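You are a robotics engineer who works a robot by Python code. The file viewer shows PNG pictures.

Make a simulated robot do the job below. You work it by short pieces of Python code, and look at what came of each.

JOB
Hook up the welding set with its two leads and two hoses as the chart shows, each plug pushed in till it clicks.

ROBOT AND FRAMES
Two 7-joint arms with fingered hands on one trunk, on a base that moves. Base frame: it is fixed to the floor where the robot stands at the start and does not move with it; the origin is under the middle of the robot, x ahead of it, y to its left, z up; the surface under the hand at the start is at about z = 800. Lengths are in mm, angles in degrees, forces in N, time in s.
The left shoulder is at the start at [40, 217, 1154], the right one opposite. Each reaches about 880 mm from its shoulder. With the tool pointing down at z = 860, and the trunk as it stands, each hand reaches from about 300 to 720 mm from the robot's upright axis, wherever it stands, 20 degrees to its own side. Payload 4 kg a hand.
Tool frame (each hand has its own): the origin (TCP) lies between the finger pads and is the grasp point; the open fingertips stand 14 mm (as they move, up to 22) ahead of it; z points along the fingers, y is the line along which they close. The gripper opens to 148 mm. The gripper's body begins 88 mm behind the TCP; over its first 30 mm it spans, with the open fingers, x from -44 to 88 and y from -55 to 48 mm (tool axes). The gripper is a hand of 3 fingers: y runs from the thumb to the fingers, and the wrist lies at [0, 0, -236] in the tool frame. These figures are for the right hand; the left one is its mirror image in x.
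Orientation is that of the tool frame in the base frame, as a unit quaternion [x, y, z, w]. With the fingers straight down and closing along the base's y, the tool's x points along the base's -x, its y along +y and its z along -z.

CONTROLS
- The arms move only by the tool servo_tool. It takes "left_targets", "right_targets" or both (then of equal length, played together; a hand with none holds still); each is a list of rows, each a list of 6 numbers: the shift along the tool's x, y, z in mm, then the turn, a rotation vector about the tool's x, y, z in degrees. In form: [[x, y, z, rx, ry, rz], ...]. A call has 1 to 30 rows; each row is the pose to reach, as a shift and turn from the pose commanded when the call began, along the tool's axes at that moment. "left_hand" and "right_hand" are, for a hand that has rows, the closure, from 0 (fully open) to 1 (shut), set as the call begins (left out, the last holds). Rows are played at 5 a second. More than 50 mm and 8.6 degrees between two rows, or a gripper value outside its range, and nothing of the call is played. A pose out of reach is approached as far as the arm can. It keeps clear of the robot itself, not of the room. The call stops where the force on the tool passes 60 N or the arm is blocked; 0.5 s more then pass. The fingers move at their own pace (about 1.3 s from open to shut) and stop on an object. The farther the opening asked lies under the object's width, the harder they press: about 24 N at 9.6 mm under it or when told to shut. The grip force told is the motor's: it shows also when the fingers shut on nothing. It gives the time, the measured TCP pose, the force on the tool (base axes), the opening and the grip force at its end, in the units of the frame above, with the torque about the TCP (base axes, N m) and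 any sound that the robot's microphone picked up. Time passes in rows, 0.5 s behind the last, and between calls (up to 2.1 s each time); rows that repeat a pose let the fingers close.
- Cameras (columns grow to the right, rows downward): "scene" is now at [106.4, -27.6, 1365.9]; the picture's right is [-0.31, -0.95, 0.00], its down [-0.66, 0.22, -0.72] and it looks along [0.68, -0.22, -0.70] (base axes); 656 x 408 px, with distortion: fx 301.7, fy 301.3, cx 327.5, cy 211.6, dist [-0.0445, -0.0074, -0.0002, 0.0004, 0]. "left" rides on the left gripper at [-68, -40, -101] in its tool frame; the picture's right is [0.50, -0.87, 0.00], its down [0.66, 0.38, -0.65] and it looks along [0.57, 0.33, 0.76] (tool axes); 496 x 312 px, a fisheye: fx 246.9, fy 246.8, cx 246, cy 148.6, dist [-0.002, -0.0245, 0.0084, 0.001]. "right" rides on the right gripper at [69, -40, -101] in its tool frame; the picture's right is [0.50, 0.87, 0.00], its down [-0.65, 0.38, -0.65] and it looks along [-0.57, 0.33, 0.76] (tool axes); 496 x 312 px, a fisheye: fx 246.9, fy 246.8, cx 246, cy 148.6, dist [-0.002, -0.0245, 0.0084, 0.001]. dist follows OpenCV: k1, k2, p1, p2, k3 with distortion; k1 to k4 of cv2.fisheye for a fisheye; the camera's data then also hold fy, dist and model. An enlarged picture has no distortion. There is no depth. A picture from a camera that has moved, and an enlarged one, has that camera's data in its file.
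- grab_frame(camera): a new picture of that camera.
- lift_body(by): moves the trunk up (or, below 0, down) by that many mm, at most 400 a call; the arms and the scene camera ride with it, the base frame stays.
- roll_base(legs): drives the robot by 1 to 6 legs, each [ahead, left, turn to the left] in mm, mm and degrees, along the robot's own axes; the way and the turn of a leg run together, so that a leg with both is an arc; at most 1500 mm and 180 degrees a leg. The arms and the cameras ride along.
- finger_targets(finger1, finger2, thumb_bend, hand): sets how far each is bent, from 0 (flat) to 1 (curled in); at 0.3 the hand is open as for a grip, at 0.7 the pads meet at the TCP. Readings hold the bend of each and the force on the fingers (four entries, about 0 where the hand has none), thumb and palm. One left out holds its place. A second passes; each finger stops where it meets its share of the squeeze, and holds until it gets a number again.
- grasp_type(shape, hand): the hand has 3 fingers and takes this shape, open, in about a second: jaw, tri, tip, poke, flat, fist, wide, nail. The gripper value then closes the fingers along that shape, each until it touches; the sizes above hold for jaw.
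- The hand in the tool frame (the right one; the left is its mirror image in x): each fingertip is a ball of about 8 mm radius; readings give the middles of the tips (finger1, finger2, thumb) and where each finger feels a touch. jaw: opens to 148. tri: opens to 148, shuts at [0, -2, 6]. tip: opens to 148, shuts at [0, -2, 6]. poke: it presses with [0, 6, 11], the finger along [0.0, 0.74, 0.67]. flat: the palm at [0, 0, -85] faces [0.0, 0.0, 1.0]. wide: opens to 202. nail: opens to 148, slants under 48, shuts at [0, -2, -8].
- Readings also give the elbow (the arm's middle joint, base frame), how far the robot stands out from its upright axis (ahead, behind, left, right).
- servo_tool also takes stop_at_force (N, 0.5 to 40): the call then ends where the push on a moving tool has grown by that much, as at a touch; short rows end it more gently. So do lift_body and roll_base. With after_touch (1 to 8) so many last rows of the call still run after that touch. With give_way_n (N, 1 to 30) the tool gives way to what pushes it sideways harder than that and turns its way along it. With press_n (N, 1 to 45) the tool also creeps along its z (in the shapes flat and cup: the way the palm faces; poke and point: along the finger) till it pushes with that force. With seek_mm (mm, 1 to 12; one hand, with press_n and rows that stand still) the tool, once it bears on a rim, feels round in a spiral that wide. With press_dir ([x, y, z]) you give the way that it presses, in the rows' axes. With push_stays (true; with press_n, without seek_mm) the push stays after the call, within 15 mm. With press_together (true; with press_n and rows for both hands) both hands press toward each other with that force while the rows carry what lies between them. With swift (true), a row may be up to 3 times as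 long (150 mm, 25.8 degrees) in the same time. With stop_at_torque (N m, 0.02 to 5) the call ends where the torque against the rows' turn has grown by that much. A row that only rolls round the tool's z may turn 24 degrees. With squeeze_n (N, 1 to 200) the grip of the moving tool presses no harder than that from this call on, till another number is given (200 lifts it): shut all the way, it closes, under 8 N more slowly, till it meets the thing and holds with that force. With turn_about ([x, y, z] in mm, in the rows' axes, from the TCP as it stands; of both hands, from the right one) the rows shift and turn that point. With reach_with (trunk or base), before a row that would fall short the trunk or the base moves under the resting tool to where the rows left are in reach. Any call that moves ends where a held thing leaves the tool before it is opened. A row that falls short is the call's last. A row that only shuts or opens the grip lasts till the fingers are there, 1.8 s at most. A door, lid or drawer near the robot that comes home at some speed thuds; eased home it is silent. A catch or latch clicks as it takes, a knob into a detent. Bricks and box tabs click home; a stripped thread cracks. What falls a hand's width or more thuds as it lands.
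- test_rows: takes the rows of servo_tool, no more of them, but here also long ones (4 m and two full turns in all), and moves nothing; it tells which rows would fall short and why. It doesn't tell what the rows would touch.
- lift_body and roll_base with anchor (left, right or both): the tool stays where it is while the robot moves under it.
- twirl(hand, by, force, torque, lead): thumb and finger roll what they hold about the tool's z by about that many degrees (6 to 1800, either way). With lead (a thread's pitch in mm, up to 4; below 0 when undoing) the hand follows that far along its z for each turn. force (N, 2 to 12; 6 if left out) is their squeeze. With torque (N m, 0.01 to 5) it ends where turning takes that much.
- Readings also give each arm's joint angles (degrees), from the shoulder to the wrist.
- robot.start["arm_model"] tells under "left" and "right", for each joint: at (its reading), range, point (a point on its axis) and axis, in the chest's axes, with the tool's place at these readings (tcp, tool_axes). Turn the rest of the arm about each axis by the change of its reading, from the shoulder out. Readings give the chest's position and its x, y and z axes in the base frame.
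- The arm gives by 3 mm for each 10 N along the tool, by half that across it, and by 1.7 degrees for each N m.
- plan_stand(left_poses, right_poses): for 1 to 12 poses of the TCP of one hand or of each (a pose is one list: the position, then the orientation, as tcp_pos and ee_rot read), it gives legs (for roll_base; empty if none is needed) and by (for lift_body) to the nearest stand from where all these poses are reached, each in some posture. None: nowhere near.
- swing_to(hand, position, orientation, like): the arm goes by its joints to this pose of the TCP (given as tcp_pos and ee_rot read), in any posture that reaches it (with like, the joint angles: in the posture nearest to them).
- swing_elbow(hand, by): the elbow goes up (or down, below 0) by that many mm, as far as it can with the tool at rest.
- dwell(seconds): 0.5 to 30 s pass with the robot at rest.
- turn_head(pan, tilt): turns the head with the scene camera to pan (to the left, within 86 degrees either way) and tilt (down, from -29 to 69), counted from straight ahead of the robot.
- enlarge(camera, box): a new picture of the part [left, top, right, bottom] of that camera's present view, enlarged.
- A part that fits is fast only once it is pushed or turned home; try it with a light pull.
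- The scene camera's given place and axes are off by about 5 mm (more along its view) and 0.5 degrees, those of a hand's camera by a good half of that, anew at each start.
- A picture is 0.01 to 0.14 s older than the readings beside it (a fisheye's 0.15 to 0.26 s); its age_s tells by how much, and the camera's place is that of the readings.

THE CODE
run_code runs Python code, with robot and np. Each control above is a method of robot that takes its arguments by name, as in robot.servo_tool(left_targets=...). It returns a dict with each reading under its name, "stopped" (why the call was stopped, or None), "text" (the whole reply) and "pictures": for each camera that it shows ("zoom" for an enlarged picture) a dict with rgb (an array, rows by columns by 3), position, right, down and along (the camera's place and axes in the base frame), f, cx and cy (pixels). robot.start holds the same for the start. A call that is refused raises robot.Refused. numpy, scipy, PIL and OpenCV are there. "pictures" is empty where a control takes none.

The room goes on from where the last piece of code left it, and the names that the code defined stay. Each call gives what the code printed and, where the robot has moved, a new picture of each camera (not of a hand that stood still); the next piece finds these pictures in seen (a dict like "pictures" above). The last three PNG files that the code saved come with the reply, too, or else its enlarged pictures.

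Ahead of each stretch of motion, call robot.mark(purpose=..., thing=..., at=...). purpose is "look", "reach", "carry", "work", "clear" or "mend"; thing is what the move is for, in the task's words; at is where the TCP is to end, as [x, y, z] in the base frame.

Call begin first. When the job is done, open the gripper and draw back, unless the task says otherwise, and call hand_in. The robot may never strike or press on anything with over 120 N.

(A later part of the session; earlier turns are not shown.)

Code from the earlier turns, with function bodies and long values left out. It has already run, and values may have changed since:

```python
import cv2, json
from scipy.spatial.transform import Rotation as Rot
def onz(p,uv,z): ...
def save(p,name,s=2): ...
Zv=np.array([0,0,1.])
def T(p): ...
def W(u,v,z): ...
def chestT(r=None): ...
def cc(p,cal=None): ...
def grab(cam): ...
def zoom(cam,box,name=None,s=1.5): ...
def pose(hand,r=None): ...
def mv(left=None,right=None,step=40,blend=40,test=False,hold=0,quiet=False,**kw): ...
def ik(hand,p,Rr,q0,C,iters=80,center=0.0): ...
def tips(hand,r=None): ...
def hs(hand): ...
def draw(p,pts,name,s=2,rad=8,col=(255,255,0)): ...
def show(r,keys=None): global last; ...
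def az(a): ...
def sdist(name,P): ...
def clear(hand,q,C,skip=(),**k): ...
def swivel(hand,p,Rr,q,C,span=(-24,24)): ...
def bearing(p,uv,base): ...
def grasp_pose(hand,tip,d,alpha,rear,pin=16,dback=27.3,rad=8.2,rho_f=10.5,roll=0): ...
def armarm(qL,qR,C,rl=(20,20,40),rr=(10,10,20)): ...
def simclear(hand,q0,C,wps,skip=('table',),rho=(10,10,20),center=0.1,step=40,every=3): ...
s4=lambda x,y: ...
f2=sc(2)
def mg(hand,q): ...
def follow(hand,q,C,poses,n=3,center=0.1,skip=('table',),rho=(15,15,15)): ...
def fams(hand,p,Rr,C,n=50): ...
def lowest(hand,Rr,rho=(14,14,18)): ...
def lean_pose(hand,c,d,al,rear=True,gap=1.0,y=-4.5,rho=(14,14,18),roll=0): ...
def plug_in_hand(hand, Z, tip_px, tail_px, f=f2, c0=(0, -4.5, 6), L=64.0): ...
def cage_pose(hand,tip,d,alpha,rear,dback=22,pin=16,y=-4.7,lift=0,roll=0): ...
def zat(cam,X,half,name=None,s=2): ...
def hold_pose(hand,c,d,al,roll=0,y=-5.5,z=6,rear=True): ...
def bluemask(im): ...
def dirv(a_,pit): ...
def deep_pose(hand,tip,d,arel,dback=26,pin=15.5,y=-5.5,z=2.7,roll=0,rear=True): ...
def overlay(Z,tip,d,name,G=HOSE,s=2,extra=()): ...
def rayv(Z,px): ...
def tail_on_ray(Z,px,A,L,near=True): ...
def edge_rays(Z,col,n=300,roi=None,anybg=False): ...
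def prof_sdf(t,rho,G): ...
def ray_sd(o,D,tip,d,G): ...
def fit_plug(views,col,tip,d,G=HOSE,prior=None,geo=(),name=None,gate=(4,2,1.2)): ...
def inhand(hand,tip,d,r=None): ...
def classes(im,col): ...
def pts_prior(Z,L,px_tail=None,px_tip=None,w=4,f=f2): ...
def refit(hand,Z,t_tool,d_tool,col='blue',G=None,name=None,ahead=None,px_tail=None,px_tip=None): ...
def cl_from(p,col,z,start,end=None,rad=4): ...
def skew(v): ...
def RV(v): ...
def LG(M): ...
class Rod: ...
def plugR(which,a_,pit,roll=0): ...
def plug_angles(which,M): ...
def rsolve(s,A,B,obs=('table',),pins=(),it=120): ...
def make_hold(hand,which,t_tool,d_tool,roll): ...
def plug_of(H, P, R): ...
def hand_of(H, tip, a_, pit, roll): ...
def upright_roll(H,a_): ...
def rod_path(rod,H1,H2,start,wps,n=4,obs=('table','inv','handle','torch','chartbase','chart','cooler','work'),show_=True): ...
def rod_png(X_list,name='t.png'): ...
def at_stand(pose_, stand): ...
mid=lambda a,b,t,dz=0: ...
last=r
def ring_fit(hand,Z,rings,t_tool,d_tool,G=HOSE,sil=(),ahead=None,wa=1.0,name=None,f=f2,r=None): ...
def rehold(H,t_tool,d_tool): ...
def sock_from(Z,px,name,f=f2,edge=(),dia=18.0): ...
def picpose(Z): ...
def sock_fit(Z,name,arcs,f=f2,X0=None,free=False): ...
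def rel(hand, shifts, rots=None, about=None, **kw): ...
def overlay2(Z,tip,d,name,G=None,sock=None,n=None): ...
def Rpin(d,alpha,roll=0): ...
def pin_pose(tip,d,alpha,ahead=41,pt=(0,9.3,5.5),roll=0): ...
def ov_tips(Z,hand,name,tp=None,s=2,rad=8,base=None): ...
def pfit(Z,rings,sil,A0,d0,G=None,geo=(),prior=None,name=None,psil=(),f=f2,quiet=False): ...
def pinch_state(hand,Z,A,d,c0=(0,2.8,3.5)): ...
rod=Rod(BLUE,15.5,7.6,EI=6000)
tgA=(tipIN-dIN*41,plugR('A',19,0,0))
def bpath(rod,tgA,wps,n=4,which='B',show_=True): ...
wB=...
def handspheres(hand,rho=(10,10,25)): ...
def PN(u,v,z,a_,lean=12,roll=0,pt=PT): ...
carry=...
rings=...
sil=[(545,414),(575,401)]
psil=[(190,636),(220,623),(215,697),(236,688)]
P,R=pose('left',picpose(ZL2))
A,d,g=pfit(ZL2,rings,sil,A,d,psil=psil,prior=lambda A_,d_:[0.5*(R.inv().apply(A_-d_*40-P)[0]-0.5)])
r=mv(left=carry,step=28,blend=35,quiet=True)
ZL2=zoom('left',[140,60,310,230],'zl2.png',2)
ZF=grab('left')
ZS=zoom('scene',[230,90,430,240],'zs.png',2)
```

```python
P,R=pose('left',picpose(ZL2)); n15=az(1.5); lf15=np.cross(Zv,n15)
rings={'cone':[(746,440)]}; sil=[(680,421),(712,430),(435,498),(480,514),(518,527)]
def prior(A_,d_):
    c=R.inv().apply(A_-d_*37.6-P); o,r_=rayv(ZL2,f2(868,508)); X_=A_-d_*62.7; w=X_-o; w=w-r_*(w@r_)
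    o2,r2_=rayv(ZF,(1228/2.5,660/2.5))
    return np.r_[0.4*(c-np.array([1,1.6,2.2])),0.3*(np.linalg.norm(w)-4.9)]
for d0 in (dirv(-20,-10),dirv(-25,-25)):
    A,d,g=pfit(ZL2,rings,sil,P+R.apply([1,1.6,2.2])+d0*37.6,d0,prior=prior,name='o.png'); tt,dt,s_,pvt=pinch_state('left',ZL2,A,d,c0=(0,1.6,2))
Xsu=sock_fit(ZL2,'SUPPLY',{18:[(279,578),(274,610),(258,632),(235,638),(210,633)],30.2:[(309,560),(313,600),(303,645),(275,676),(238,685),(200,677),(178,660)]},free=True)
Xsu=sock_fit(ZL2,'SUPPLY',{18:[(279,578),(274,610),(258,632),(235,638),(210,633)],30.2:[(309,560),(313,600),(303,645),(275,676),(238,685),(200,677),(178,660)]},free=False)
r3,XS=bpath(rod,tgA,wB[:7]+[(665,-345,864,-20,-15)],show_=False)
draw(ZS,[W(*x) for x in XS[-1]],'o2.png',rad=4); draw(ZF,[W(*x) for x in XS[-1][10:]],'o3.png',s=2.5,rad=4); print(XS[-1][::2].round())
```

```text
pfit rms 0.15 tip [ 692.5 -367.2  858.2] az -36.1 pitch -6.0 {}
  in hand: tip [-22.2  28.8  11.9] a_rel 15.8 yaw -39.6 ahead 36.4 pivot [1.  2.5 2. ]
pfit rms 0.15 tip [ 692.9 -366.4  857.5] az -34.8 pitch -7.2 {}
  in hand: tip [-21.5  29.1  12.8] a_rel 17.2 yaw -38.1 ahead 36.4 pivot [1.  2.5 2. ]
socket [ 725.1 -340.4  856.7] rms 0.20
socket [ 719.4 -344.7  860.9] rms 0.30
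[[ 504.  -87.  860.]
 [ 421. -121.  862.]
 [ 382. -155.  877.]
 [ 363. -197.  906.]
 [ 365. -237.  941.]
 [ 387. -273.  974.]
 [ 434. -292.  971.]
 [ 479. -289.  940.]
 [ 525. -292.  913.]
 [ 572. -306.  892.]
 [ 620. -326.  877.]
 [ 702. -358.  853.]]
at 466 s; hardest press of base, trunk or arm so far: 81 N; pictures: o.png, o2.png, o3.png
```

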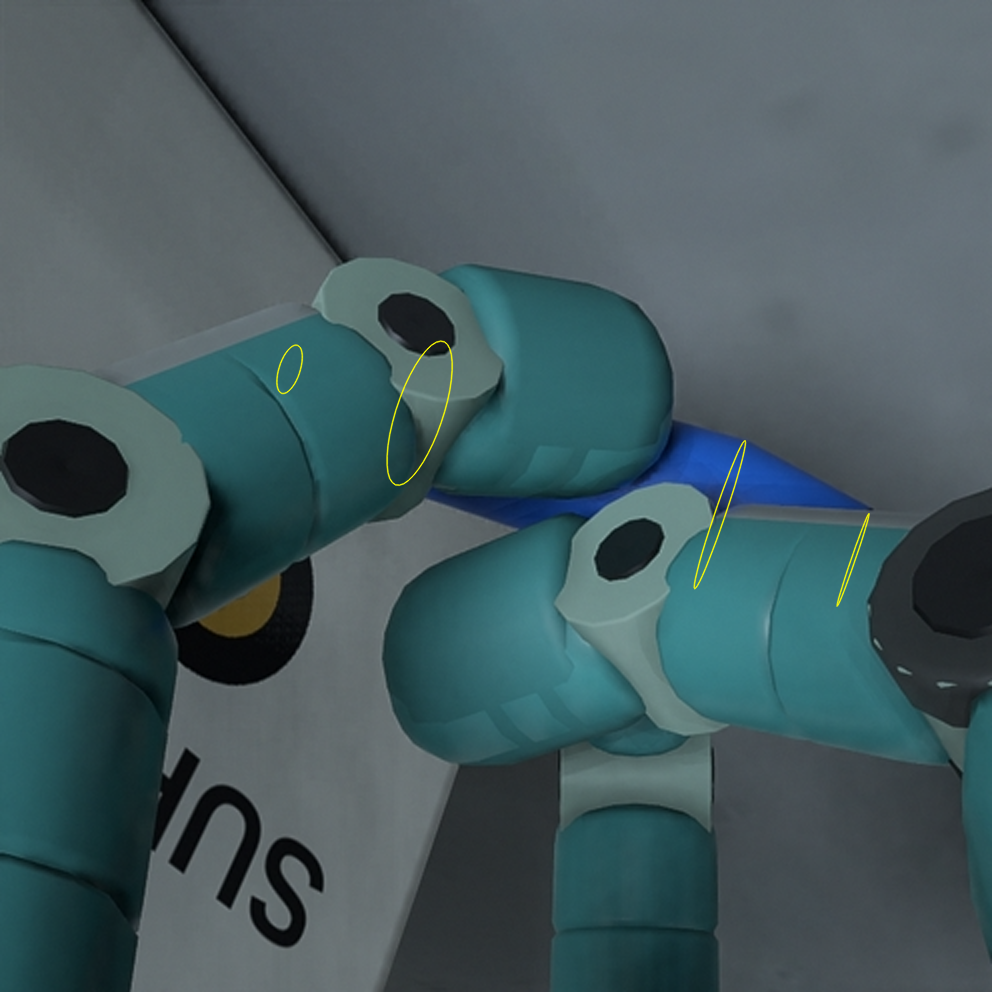

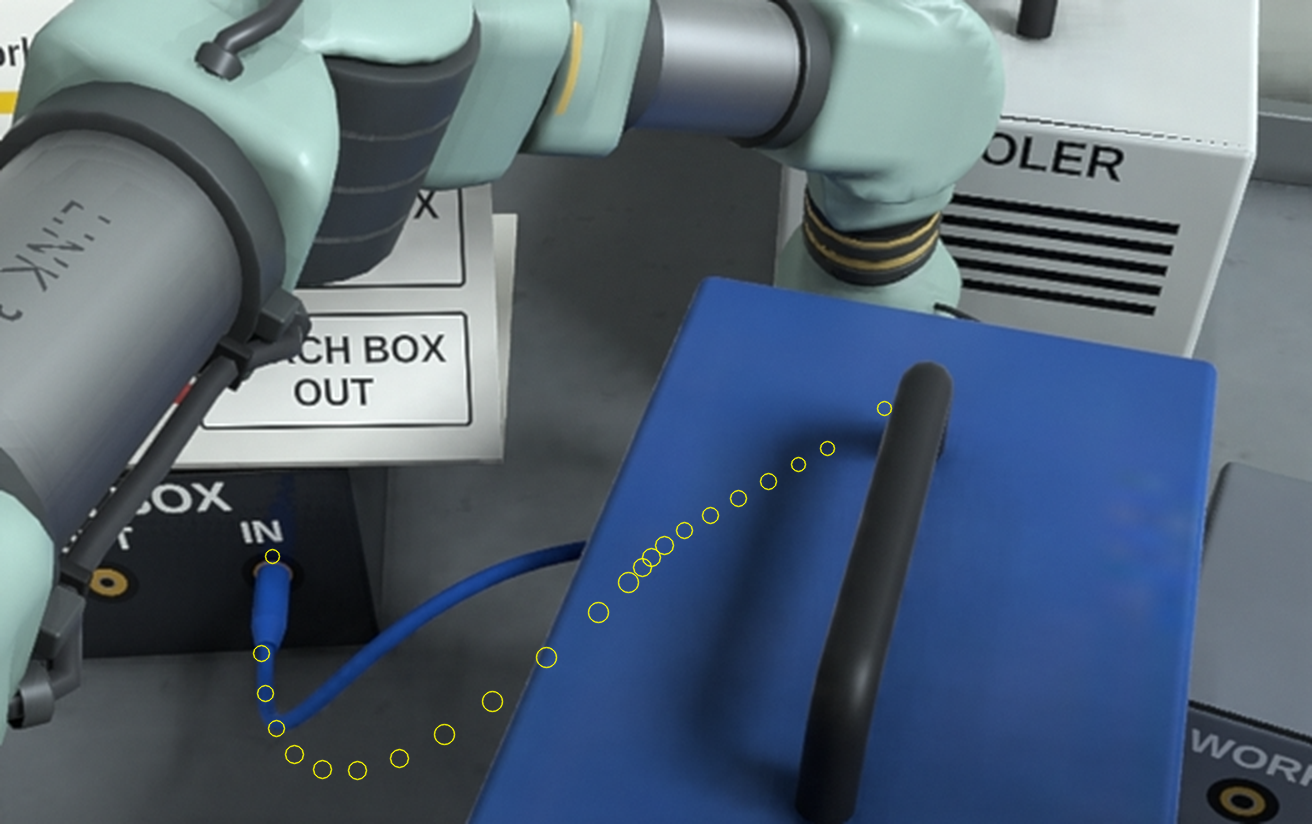

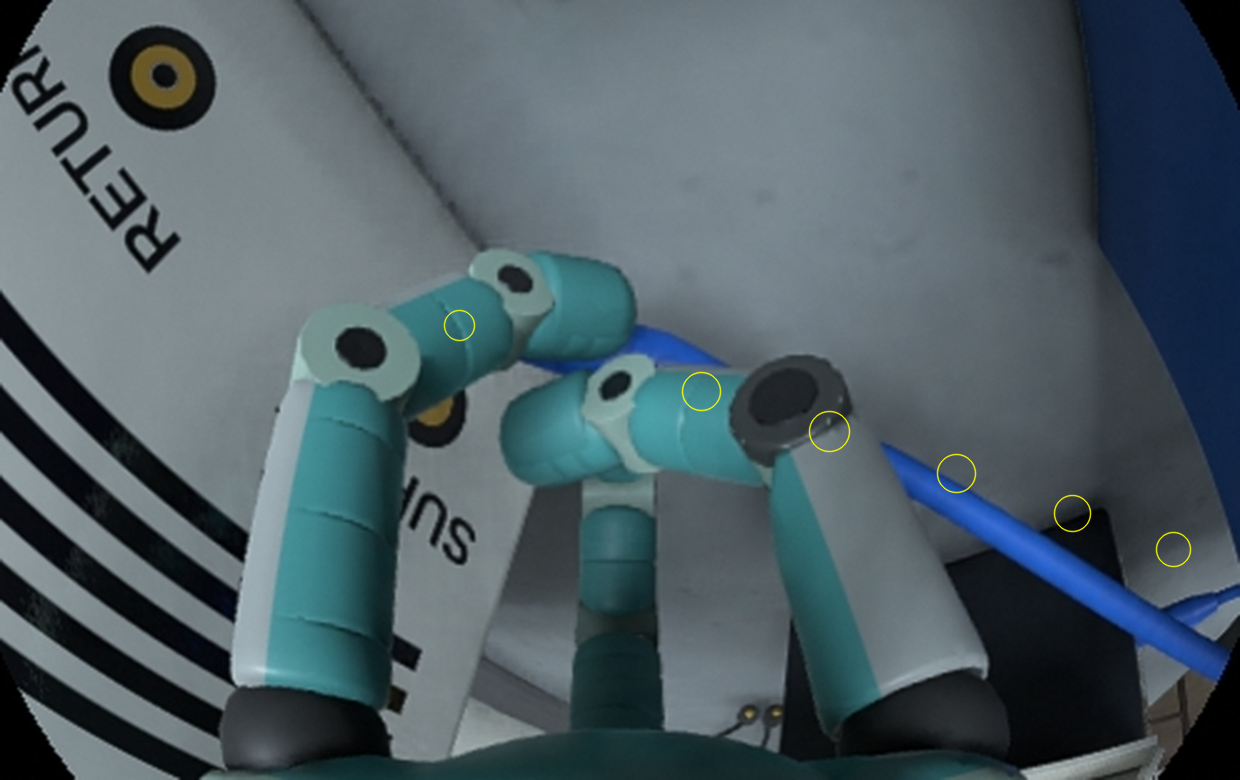

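```python
ZS2=zoom('scene',[250,175,330,230],'zs.png',2)
ZL4=zoom('left',[346,150,496,300],'zl4.png',2)
print(T(cc(ZS2)['position']),T(cc(ZL4)['position']),ZS2['f'],ZL4['f'])
```

```text
[  12.1 -418.7 1441.1] [ 600.4 -419.4  953.3] 2247.9 231.9
at 466 s; hardest press of base, trunk or arm so far: 81 N; pictures: zs.png, zl4.png
```

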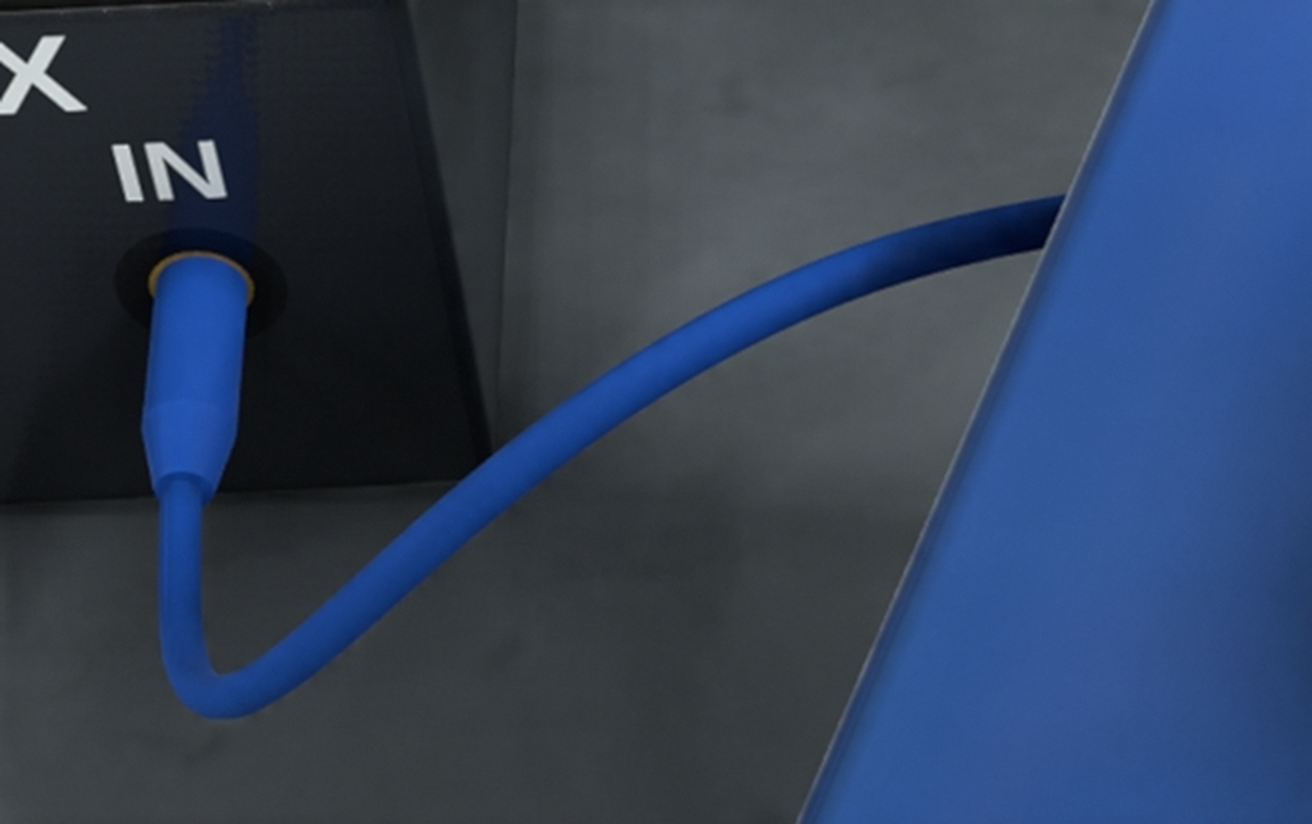

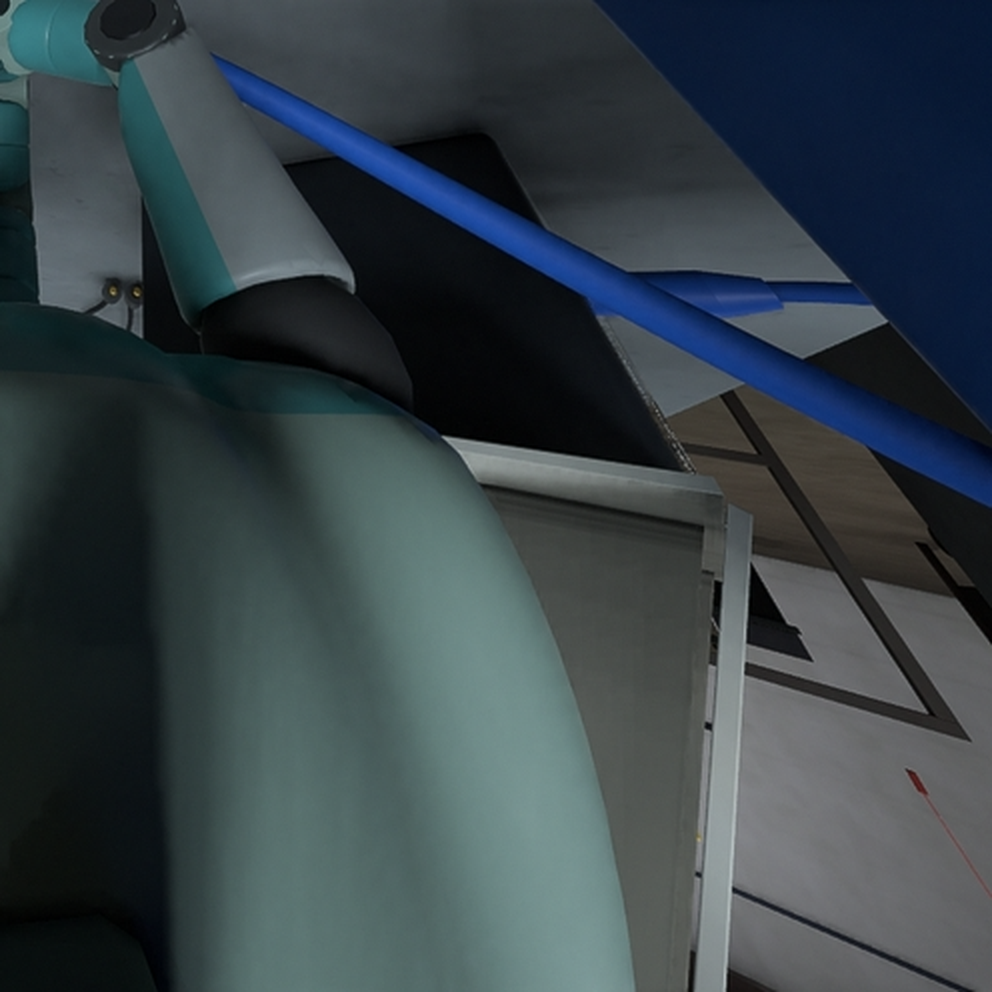

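```python
def width_pts(Z,pts,dia=7.6,win=22):
    im=Z['rgb'].astype(float); m=((im[...,2]-np.maximum(im[...,0],im[...,1]*0.9))>18).astype(np.uint8); m=cv2.resize(m.astype(np.float32),None,fx=2,fy=2,interpolation=cv2.INTER_LINEAR)>.5
    D=cv2.distanceTransform(m.astype(np.uint8),cv2.DIST_L2,5); out=[]
    for x,y in pts:
        sub=D[y-win:y+win,x-win:x+win]; j,i=np.unravel_index(sub.argmax(),sub.shape); x2,y2=x-win+i,y-win+j; r_=sub.max()-.5
        gy=[np.arccos(np.clip(rayv(Z,f2(x2+r_*np.cos(a),y2+r_*np.sin(a)))[1]@rayv(Z,f2(x2,y2))[1],-1,1)) for a in np.linspace(0,np.pi,7)]
        o,v_=rayv(Z,f2(x2,y2)); out.append(T(o+v_*dia/2/np.mean(gy))); print((x2,y2),'w %.1f'%(2*r_),out[-1].round())
    return np.array(out)
Q1=width_pts(ZS2,[(180,560),(183,650),(330,640),(450,520),(570,425),(700,345),(850,270),(1000,228)],win=12)
Q2=width_pts(ZL4,[(300,120),(400,172),(520,238),(760,365),(900,437)],win=10)
o,v_=rayv(ZL4,f2(985,475)); t=(527-T(o)[0])/T(v_*1000)[0]*1000; print(T(o+v_*t))
```

```text
(np.int64(179), np.int64(548)) w 47.0 [ 423. -123.  878.]
(np.int64(182), np.int64(643)) w 48.5 [ 399. -136.  886.]
(np.int64(332), np.int64(628)) w 51.7 [ 382. -176.  924.]
(np.int64(451), np.int64(522)) w 53.7 [ 383. -199.  954.]
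(np.int64(570), np.int64(427)) w 53.8 [ 396. -213.  964.]
(np.int64(708), np.int64(339)) w 55.0 [ 401. -234.  983.]
(np.int64(855), np.int64(271)) w 54.1 [ 419. -249.  983.]
(np.int64(997), np.int64(231)) w 52.5 [ 441. -263.  973.]
(np.int64(301), np.int64(116)) w 35.4 [ 594. -303.  885.]
(np.int64(403), np.int64(173)) w 37.8 [ 576. -284.  890.]
(np.int64(529), np.int64(243)) w 40.6 [ 554. -261.  897.]
(np.int64(750), np.int64(360)) w 49.0 [ 523. -240.  910.]
(np.int64(907), np.int64(438)) w 51.3 [ 499. -216.  916.]
[ 527.  -280.7  930.6]
at 466 s; hardest press of base, trunk or arm so far: 81 N; pictures: none, as the robot has not moved
```

```python
r=robot.dwell(seconds=1.5); show(r); hs('left'); print(last.get('left_touch')); print([l for l in r['text'].split('\n') if 'force' in l or 'torque' in l])
ZL2=zoom('left',[140,60,310,230],'zl2.png',2)
```

```text
t 467.6 stopped: None | base [ -90. -431.] -19.5 | L [ 659.6 -346.6  864. ] F [-0.8  0.7  1. ] | R [ 286.9 -735.  1198.5] F [-1.2  1.1 -0.1]
   left w 12.5 F 10.8 bend [0.72, 0.68, 0.89] ff [11.0, 10.5, 0.0, 0.0, 0.3, 0.1] tips [[-10.4, -2.9, -1.3], [13.2, 7.7, 1.6], [-0.3, 17.5, -17.6]] force [-0.8  0.7  1. ] tq [-0.04, 0.0, -0.01]
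[[-6.1, -1.2, 2.2], [8.2, 5.5, 2.5], [2.6, -6.5, -10.2]]
['left_contact_force: [-0.6, 0.9, 1.0]', 'left_mean force: [-0.95, 1.42, 0.84]', 'left_torque: [-0.04, 0.0, -0.01]', 'left_grip_force: 10.8', 'left_finger forces: [11.0, 10.5, 0.0, 0.0, 0.3, 0.1]', 'right_contact_force: [-0.8, 1.4, -0.1]', 'right_mean force: [0.1, -0.07, -0.15]', 'right_torque: [0.01, -0.03, 0.01]', 'right_grip_force: 15.9', 'right_finger forces: [0.1, 0.0, 0.0, 0.1, 0.1, 0.1]']
at 468 s; hardest press of base, trunk or arm so far: 81 N; pictures: scene, zl2.png
```

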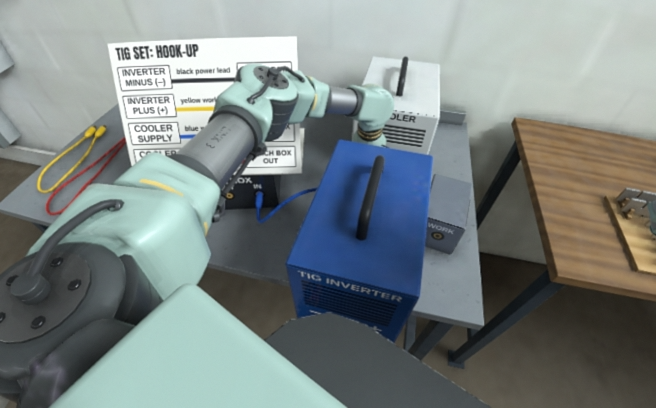

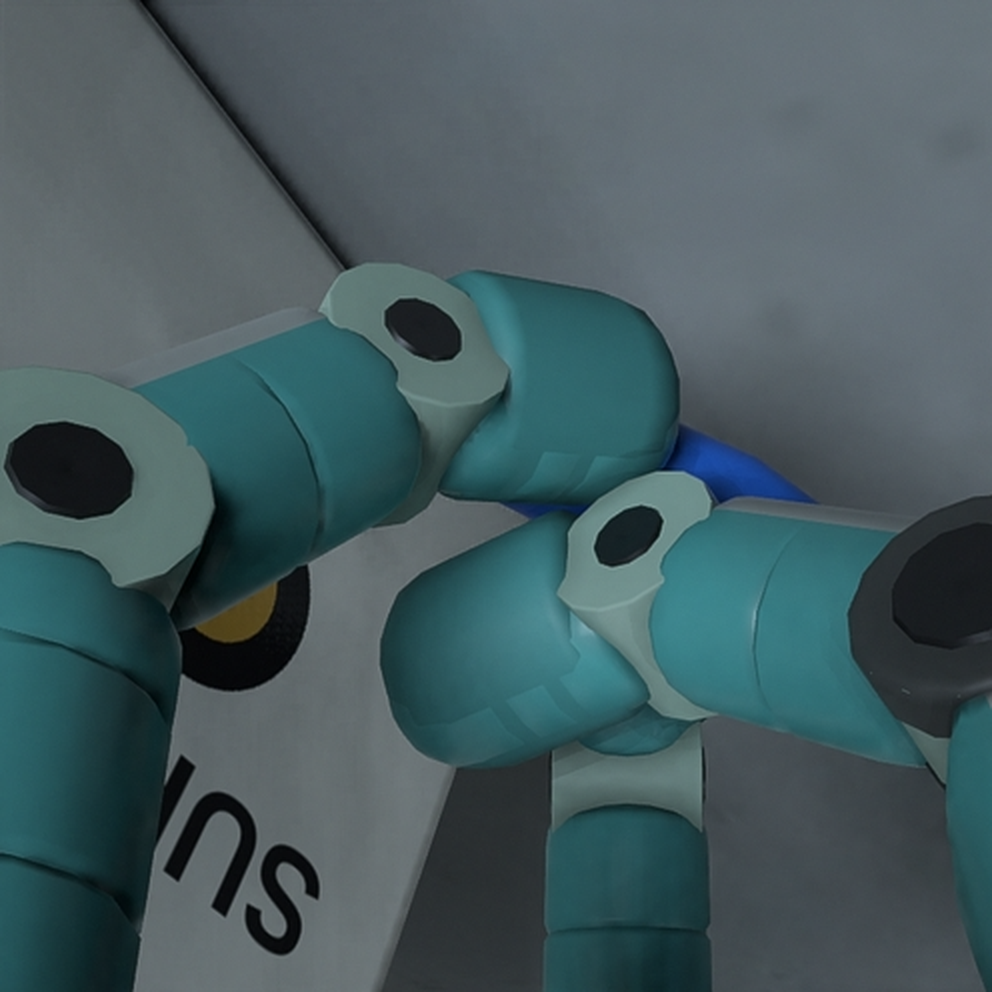

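```python
C=chestT(); qL=np.array(last['left_joint angles'])
back=[PN(650,-333,900,-4),PN(636,-316,975,-10),PN(596,-283,1036,-14),PN(530,-243,1046,-16),PN(478,-224,1020,-20),PN(455,-214,900,-22,9),PN(445,-208,818,-24,5)]
simclear('left',qL,C,back,rho=(16,16,-1),step=28,every=0)
robot.mark(purpose='mend',thing='blue water hose',at=[float(x) for x in back[-1][0]])
r=mv(left=back,step=26,blend=35,quiet=True); print(r['stopped'],r.get('heard')); hs('left'); print(last.get('left_touch'))
ZL2=zoom('left',[140,60,310,230],'zl2.png',2)
```

```text
worst (14, 'inv', 'finger', 9)
left at [ 442.9 -204.4  823.7] err [0.9 2.3 2.5] deg 0.3 elbow [ 295.5    2.7 1222.3] q [89.1, 64.7, -124.2, 106.7, 90.9, -62.2, 60.7]
None None
   left w 10.3 F 10.1 bend [0.71, 0.69, 0.91] ff [9.7, 9.5, 0.0, 0.0, 0.0, 0.1] tips [[-10.7, 1.5, -0.4], [11.9, 4.4, 1.4], [0.1, 12.0, -20.2]] force [ 0.3 -0.5 -0.2] tq [0.05, 0.0, 0.04]
[[-6.8, 2.3, 6.7], [8.2, 5.0, 5.6], None]
at 473 s; hardest press of base, trunk or arm so far: 81 N; pictures: scene, left, zl2.png
```

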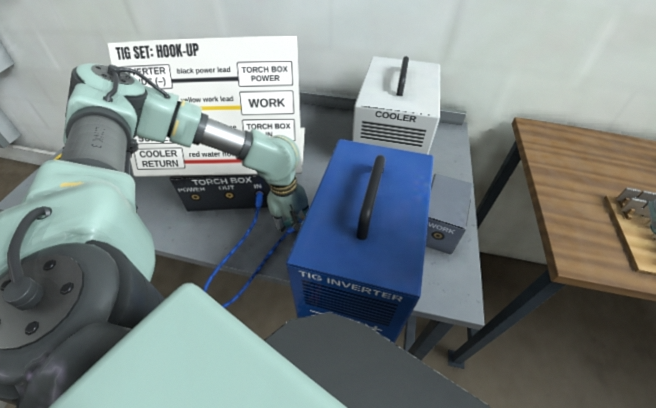

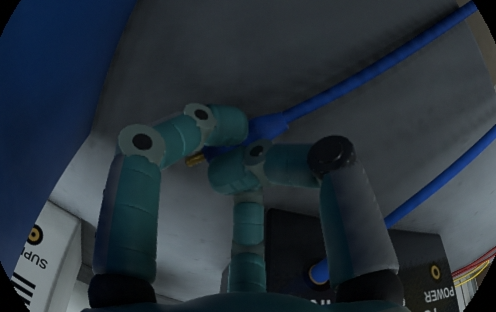

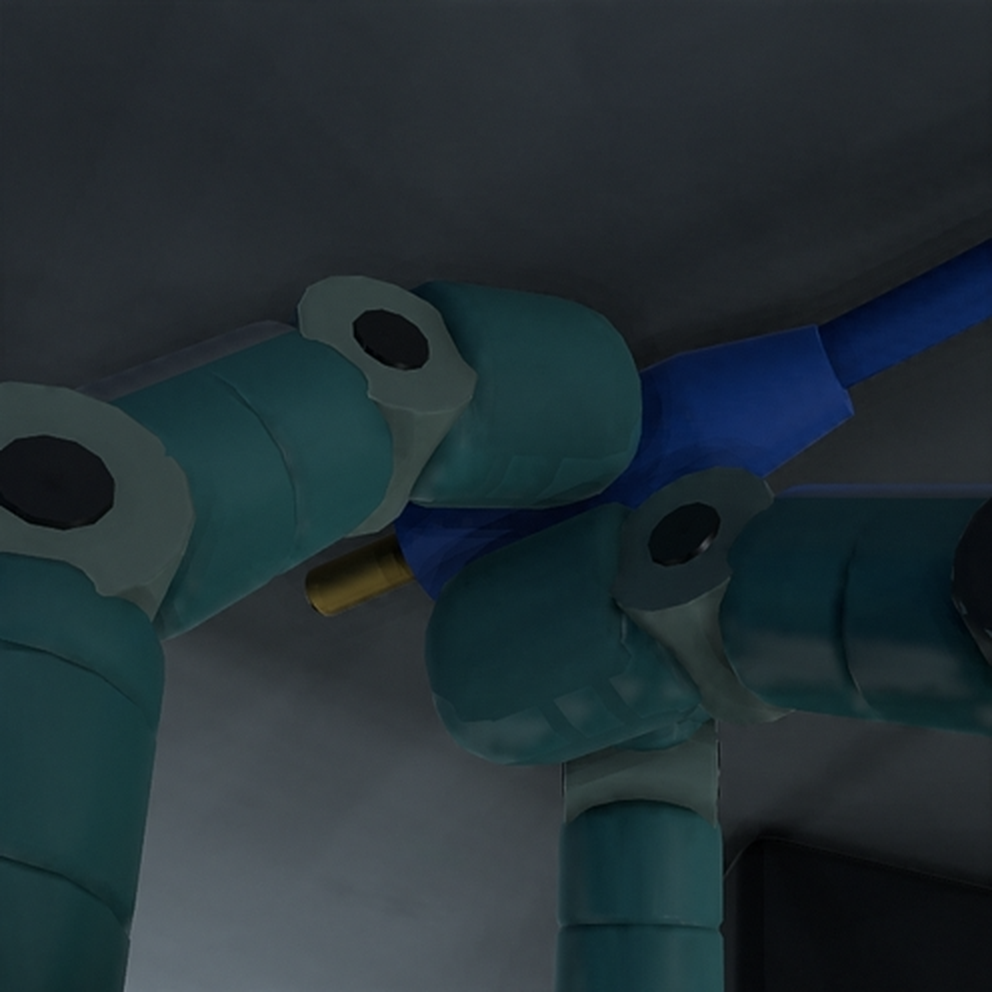

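```python
r=rel('left',[-Zv*6])
r=robot.finger_targets(finger1=0.59,finger2=0.62,hand='left'); show(r); hs('left')
P,R=pose('left')
r=mv(left=[PN(441,-206,834,-26,0)],step=20,quiet=True)
r=robot.finger_targets(thumb_bend=0.6,hand='left'); show(r); hs('left')
ZL2=zoom('left',[150,40,330,220],'zl2.png',2)
```

```text
moved [-0.2 -1.  -7.2] | None | heard None | F [0.1 0.1 0.1]
   left w 10.3 F 10.2 bend [0.71, 0.69, 0.91] ff [9.7, 9.8, 0.1, 0.0, 0.0, 0.0] tips [[-10.7, 1.5, -0.4], [11.9, 4.4, 1.4], [0.1, 12.0, -20.2]] force [0.1 0.1 0.1] tq [0.02, 0.01, -0.03]
t 474.5 stopped: None | base [ -90. -431.] -19.5 | L [ 442.7 -205.4  816.7] F [ 0.4  0.  -0.2] | R [ 286.7 -734.9 1197.9] F [0.  0.2 0.1]
   left w 20.2 F 0.1 bend [0.59, 0.62, 0.8] ff [0.1, 0.1, 0.0, 0.1, 0.0, 0.0] tips [[-25.3, 14.6, 4.8], [20.0, 11.4, 4.6], [0.1, 12.0, -20.2]] force [ 0.4  0.  -0.2] tq [0.02, 0.02, -0.01]
left at [ 436.4 -204.9  837.5] err [-1.9 -0.2  0. ] deg 0.3 elbow [ 304.4   -7.  1228. ] q [91.8, 63.5, -124.5, 105.6, 99.7, -68.0, 57.0]
t 476.8 stopped: None | base [ -90. -431.] -19.5 | L [ 436.4 -204.9  837.4] F [ 0.  -0.1  0.6] | R [ 286.7 -734.9 1197.9] F [-0.   0.1 -0.1]
   left w 30.8 F 0.0 bend [0.59, 0.62, 0.59] ff [0.0, 0.0, 0.0, 0.1, 0.1, 0.0] tips [[-24.5, 14.1, 5.9], [20.0, 11.9, 6.2], [-0.2, -23.8, 4.4]] force [ 0.  -0.1  0.6] tq [-0.02, 0.0, -0.02]
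at 477 s; hardest press of base, trunk or arm so far: 81 N; pictures: scene, left, zl2.png
```

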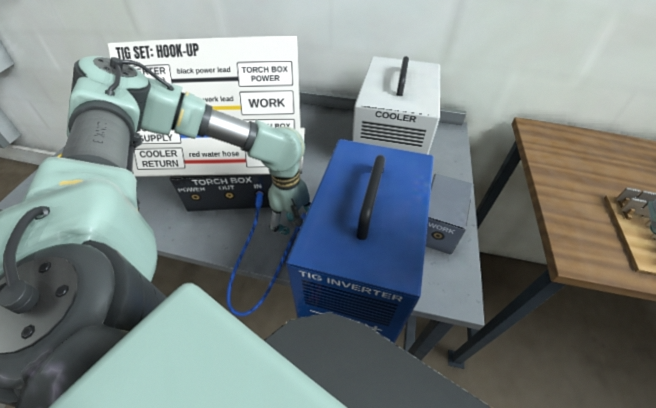

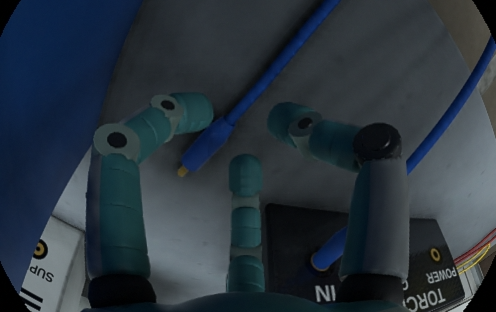

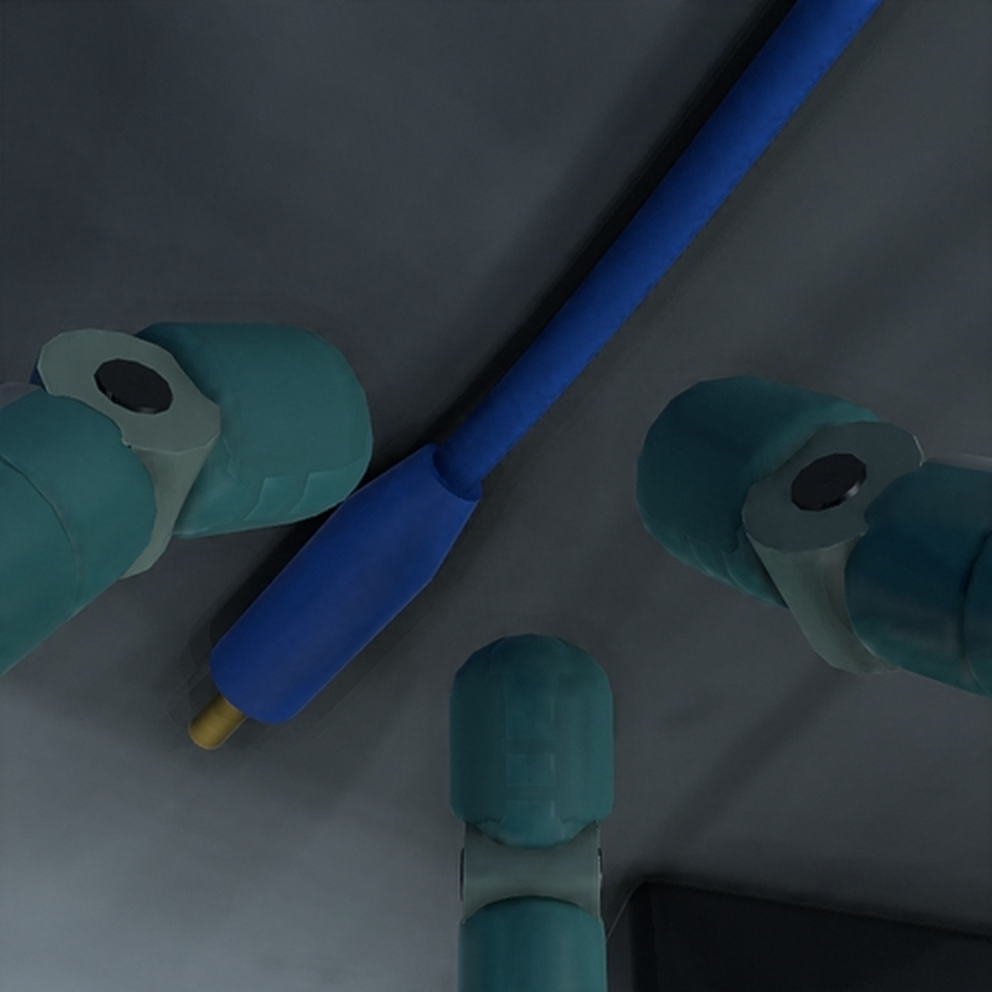

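```python
rings={'tail':[(434,444),(433,465),(445,488),(470,500)],'face':[(212,655),(213,682),(232,706),(262,723),(290,719)],'cone':[(346,498),(435,578)],'tip':[(189,730),(196,745),(212,750)]}
sil=[(240,620),(290,562),(320,690),(380,632)]; psil=[(205,709),(230,736)]
P,R=pose('left',picpose(ZL2))
A,d,g=pfit(ZL2,rings,sil,W(490,-215,810),dirv(-8,2),psil=psil,name='o.png')
lfd=np.cross(Zv,d)
for p_ in [(480,435),(540,365),(620,272),(720,160)]:
    X_=onz(cc(ZL2),f2(*p_),A[2]-d[2]*70-0.8); print('hose: behind tip %.1f left %.1f'%((A-X_)@d,(X_-A)@lfd))
print(T(P),T(A-d*45))
```

```text
pfit rms 0.19 tip [ 511.5 -217.9  812.3] az -7.6 pitch 3.0 {}
hose: behind tip 68.6 left -0.8
hose: behind tip 81.3 left -1.6
hose: behind tip 96.6 left -2.6
hose: behind tip 113.3 left -3.3
[ 437.4 -205.5  838.6] [ 467. -212.  810.]
at 477 s; hardest press of base, trunk or arm so far: 81 N; pictures: o.png
```

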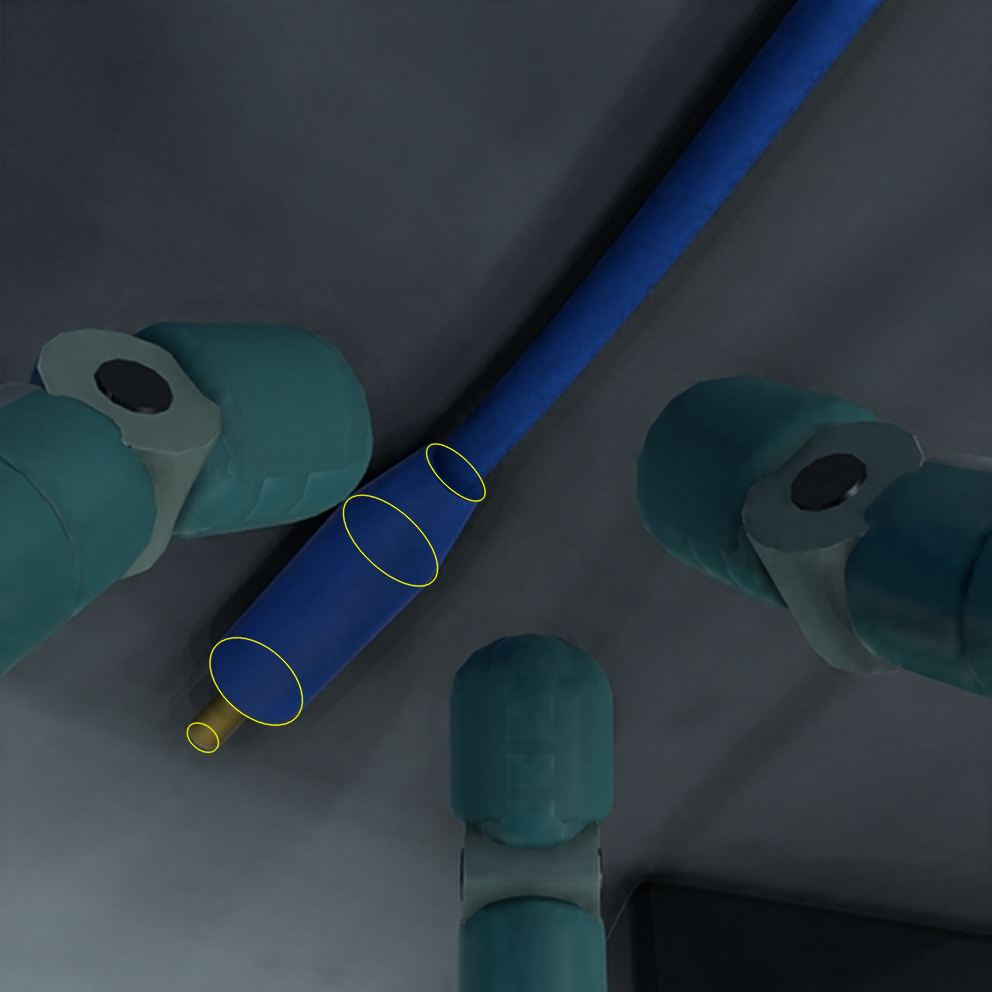

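```python
def T_pose(A,d,psi=16,e=5,along=48.7,lean=0,zt=6):
    # psi>0: plug points left of the tool's y; hand axis e to the left of the plug axis, 'along' behind the tip; lean about the plug's lateral axis
    d=d/np.linalg.norm(d); l=np.cross(Zv,d); l/=np.linalg.norm(l); up=np.cross(d,l)
    Rr=Rot.from_rotvec(-l*np.radians(lean))*Rot.from_rotvec(-up*np.radians(psi))*Rpin(d,0)
    return A-d*along+l*e-Rr.apply([0,0,zt]),Rr
Pn=pose('left')[0]; off=(Pn-P)*0.5; dh=az(-7.6)
Pg,Rg=T_pose(A+off,dh); Pg[2]=817.2; print(T(Pg),clear('left',ik('left',Pg,Rg,np.array(last['left_joint angles']),chestT())[0],chestT(),skip=('table',),rho=(28,23,28)))
robot.mark(purpose='reach',thing='blue water hose, second plug',at=[float(x) for x in Pg])
r=robot.finger_targets(thumb_bend=0.575,hand='left'); last=r
r=mv(left=[(Pg+Zv*14,Rg),(Pg,Rg)],step=12,blend=8,quiet=True); print(r['stopped']); hs('left'); print([T(t) for t in tips('left')])
ZL2=zoom('left',[160,60,310,210],'zl2.png',2)
```

```text
[ 463.5 -206.2  817.2] [(16, 'chartbase', 'finger'), (21, 'chart', 'body'), (23, 'inv', 'cam')]
left at [ 463.3 -206.1  817.8] err [-0.1  0.1  0.6] deg 0.4 elbow [ 319.2  -26.8 1214.7] q [88.2, 59.5, -123.3, 97.2, 101.4, -65.4, 54.0]
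None
   left w 37.5 F 0.0 bend [0.59, 0.62, 0.56] ff [0.0, 0.0, 0.0, 0.0, 0.1, 0.0] tips [[-24.5, 14.1, 5.9], [20.0, 11.9, 6.2], [-0.1, -32.0, 5.1]] force [-0.4 -0.2 -0.7] tq [-0.02, 0.01, -0.01]
[array([ 466.4, -234.2,  811.8]), array([ 482.2, -192.6,  811.6]), array([ 434. , -193.3,  812.9])]
at 479 s; hardest press of base, trunk or arm so far: 81 N; pictures: scene, left, zl2.png
```

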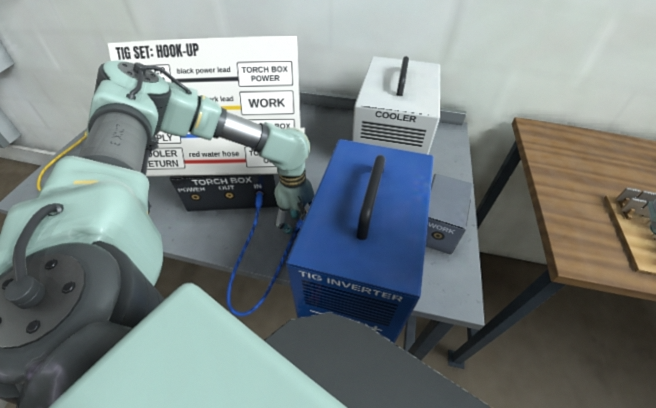

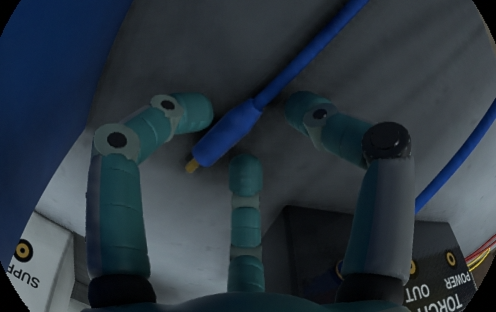

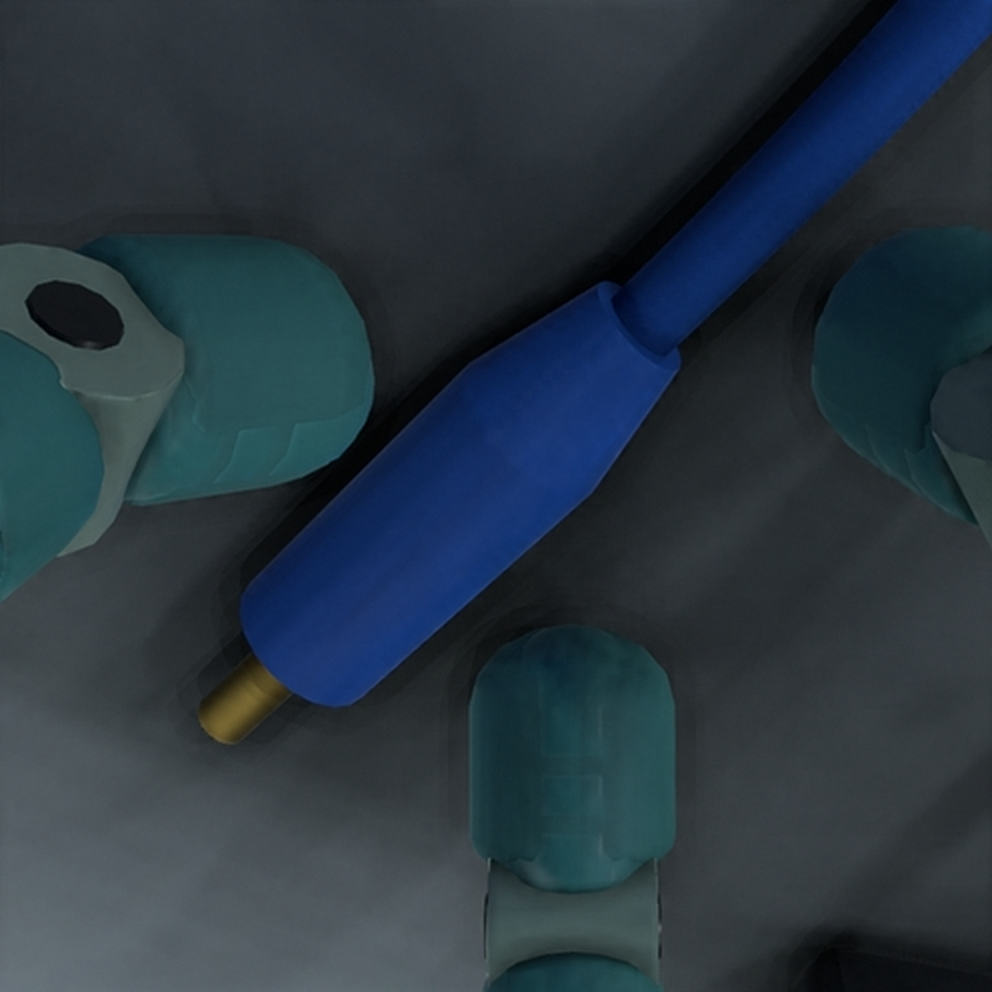

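```python
rings={'tail':[(603,283),(600,300),(612,328),(640,358),(672,373)],'face':[(243,595),(243,632),(270,672),(310,700),(350,704)],'cone':[(468,365),(590,495)],'tip':[(198,716),(208,735),(230,745)]}
sil=[(290,540),(380,452),(420,645),(520,558)]; psil=[(225,677),(248,655),(260,720),(285,698)]
P,R=pose('left',picpose(ZL2))
A,d,g=pfit(ZL2,rings,sil,A,d,psil=psil)
tt,dt,s_,pvt=pinch_state('left',ZL2,A,d,c0=(0,0,6)); print(T(P))
lt=np.cross(dt,[0,0,1.]); lt/=np.linalg.norm(lt)
for t in last['left_fingertips']: w=np.array(t)-tt; print('behind tip %.1f left %.1f'%(-w@dt,w@lt))
```

```text
pfit rms 0.13 tip [ 512.4 -218.9  808.5] az -7.5 pitch 2.6 {}
  in hand: tip [ 8.3 48.   8.2] a_rel -2.8 yaw 16.2 ahead 48.2 pivot [-5.1  1.7 10.6]
[ 465.2 -207.4  817. ]
behind tip 41.5 left -22.1
behind tip 31.2 left 21.2
behind tip 78.9 left 14.2
at 479 s; hardest press of base, trunk or arm so far: 81 N; pictures: none, as the robot has not moved
```

```python
r=rel('left',[-Zv*1,-Zv*2,-Zv*3,-Zv*4,-Zv*5,-Zv*3.9],stop_at_force=2.0,after_touch=1); print([T(t) for t in tips('left')], last.get('left_touch'))
ZL2=zoom('left',[160,60,310,210],'zl2.png',2)
```

```text
moved [ 1.9  0.9 -2.4] | None | heard None | F [ 0.2 -0.2  0.2]
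   left w 37.7 F 0.1 bend [0.59, 0.62, 0.56] ff [0.0, 0.0, 0.0, 0.0, 0.0, 0.1] tips [[-24.5, 14.1, 5.9], [20.0, 11.9, 6.2], [-0.1, -32.0, 5.1]] force [ 0.2 -0.2  0.2] tq [-0.02, 0.02, -0.01]
    ['a touch in row 5; it went on from row 6']
[array([ 468.3, -233.3,  809.4]), array([ 484.2, -191.6,  809.2]), array([ 435.9, -192.4,  810.4])] None
at 481 s; hardest press of base, trunk or arm so far: 81 N; pictures: scene, zl2.png
```

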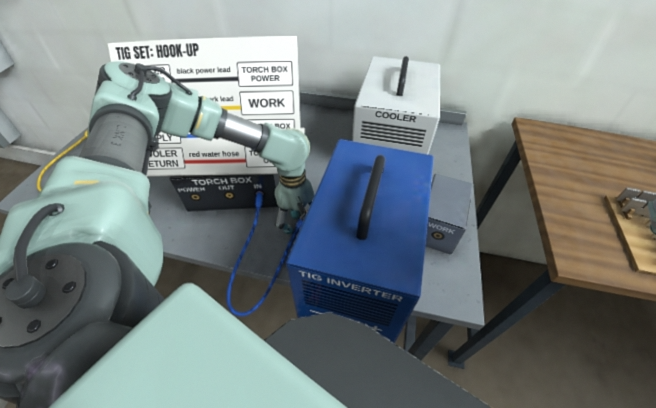

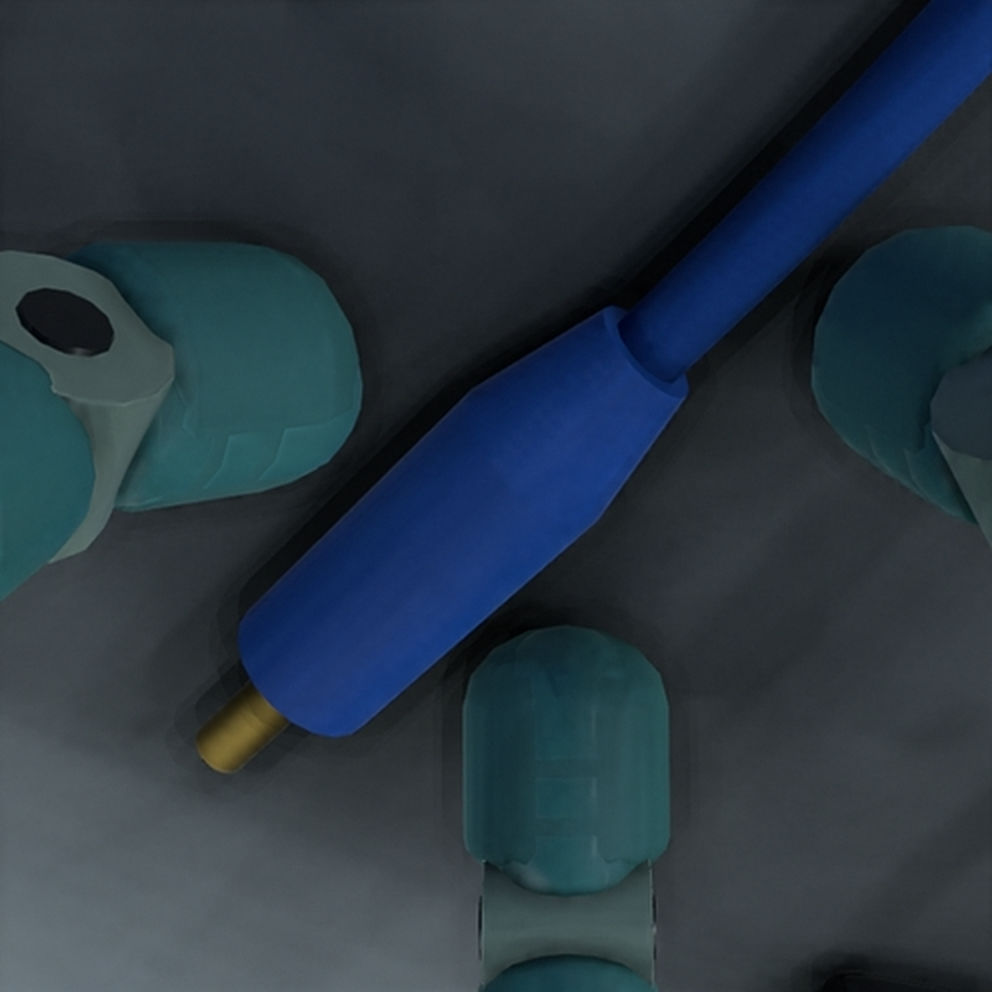

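```python
r=robot.finger_targets(finger1=0.78,finger2=0.81,hand='left'); show(r); hs('left'); print(last.get('left_touch'))
ZL2=zoom('left',[160,60,310,210],'zl2.png',2)
```

```text
t 482.4 stopped: None | base [ -90. -431.] -19.5 | L [ 465.5 -205.2  815.4] F [ 0.  -0.8 -0.4] | R [ 286.7 -734.9 1197.9] F [ 0.3 -0.5 -0.4]
   left w 25.9 F 8.6 bend [0.66, 0.72, 0.56] ff [9.0, 8.8, 0.1, 0.0, 0.0, 0.1] tips [[-17.5, 5.3, 4.1], [8.9, 1.1, 0.9], [-0.1, -32.0, 5.1]] force [ 0.  -0.8 -0.4] tq [0.01, -0.02, 0.01]
[[-10.6, 4.0, 4.0], [4.1, 2.5, 4.7], None]
at 482 s; hardest press of base, trunk or arm so far: 81 N; pictures: scene, left, zl2.png
```

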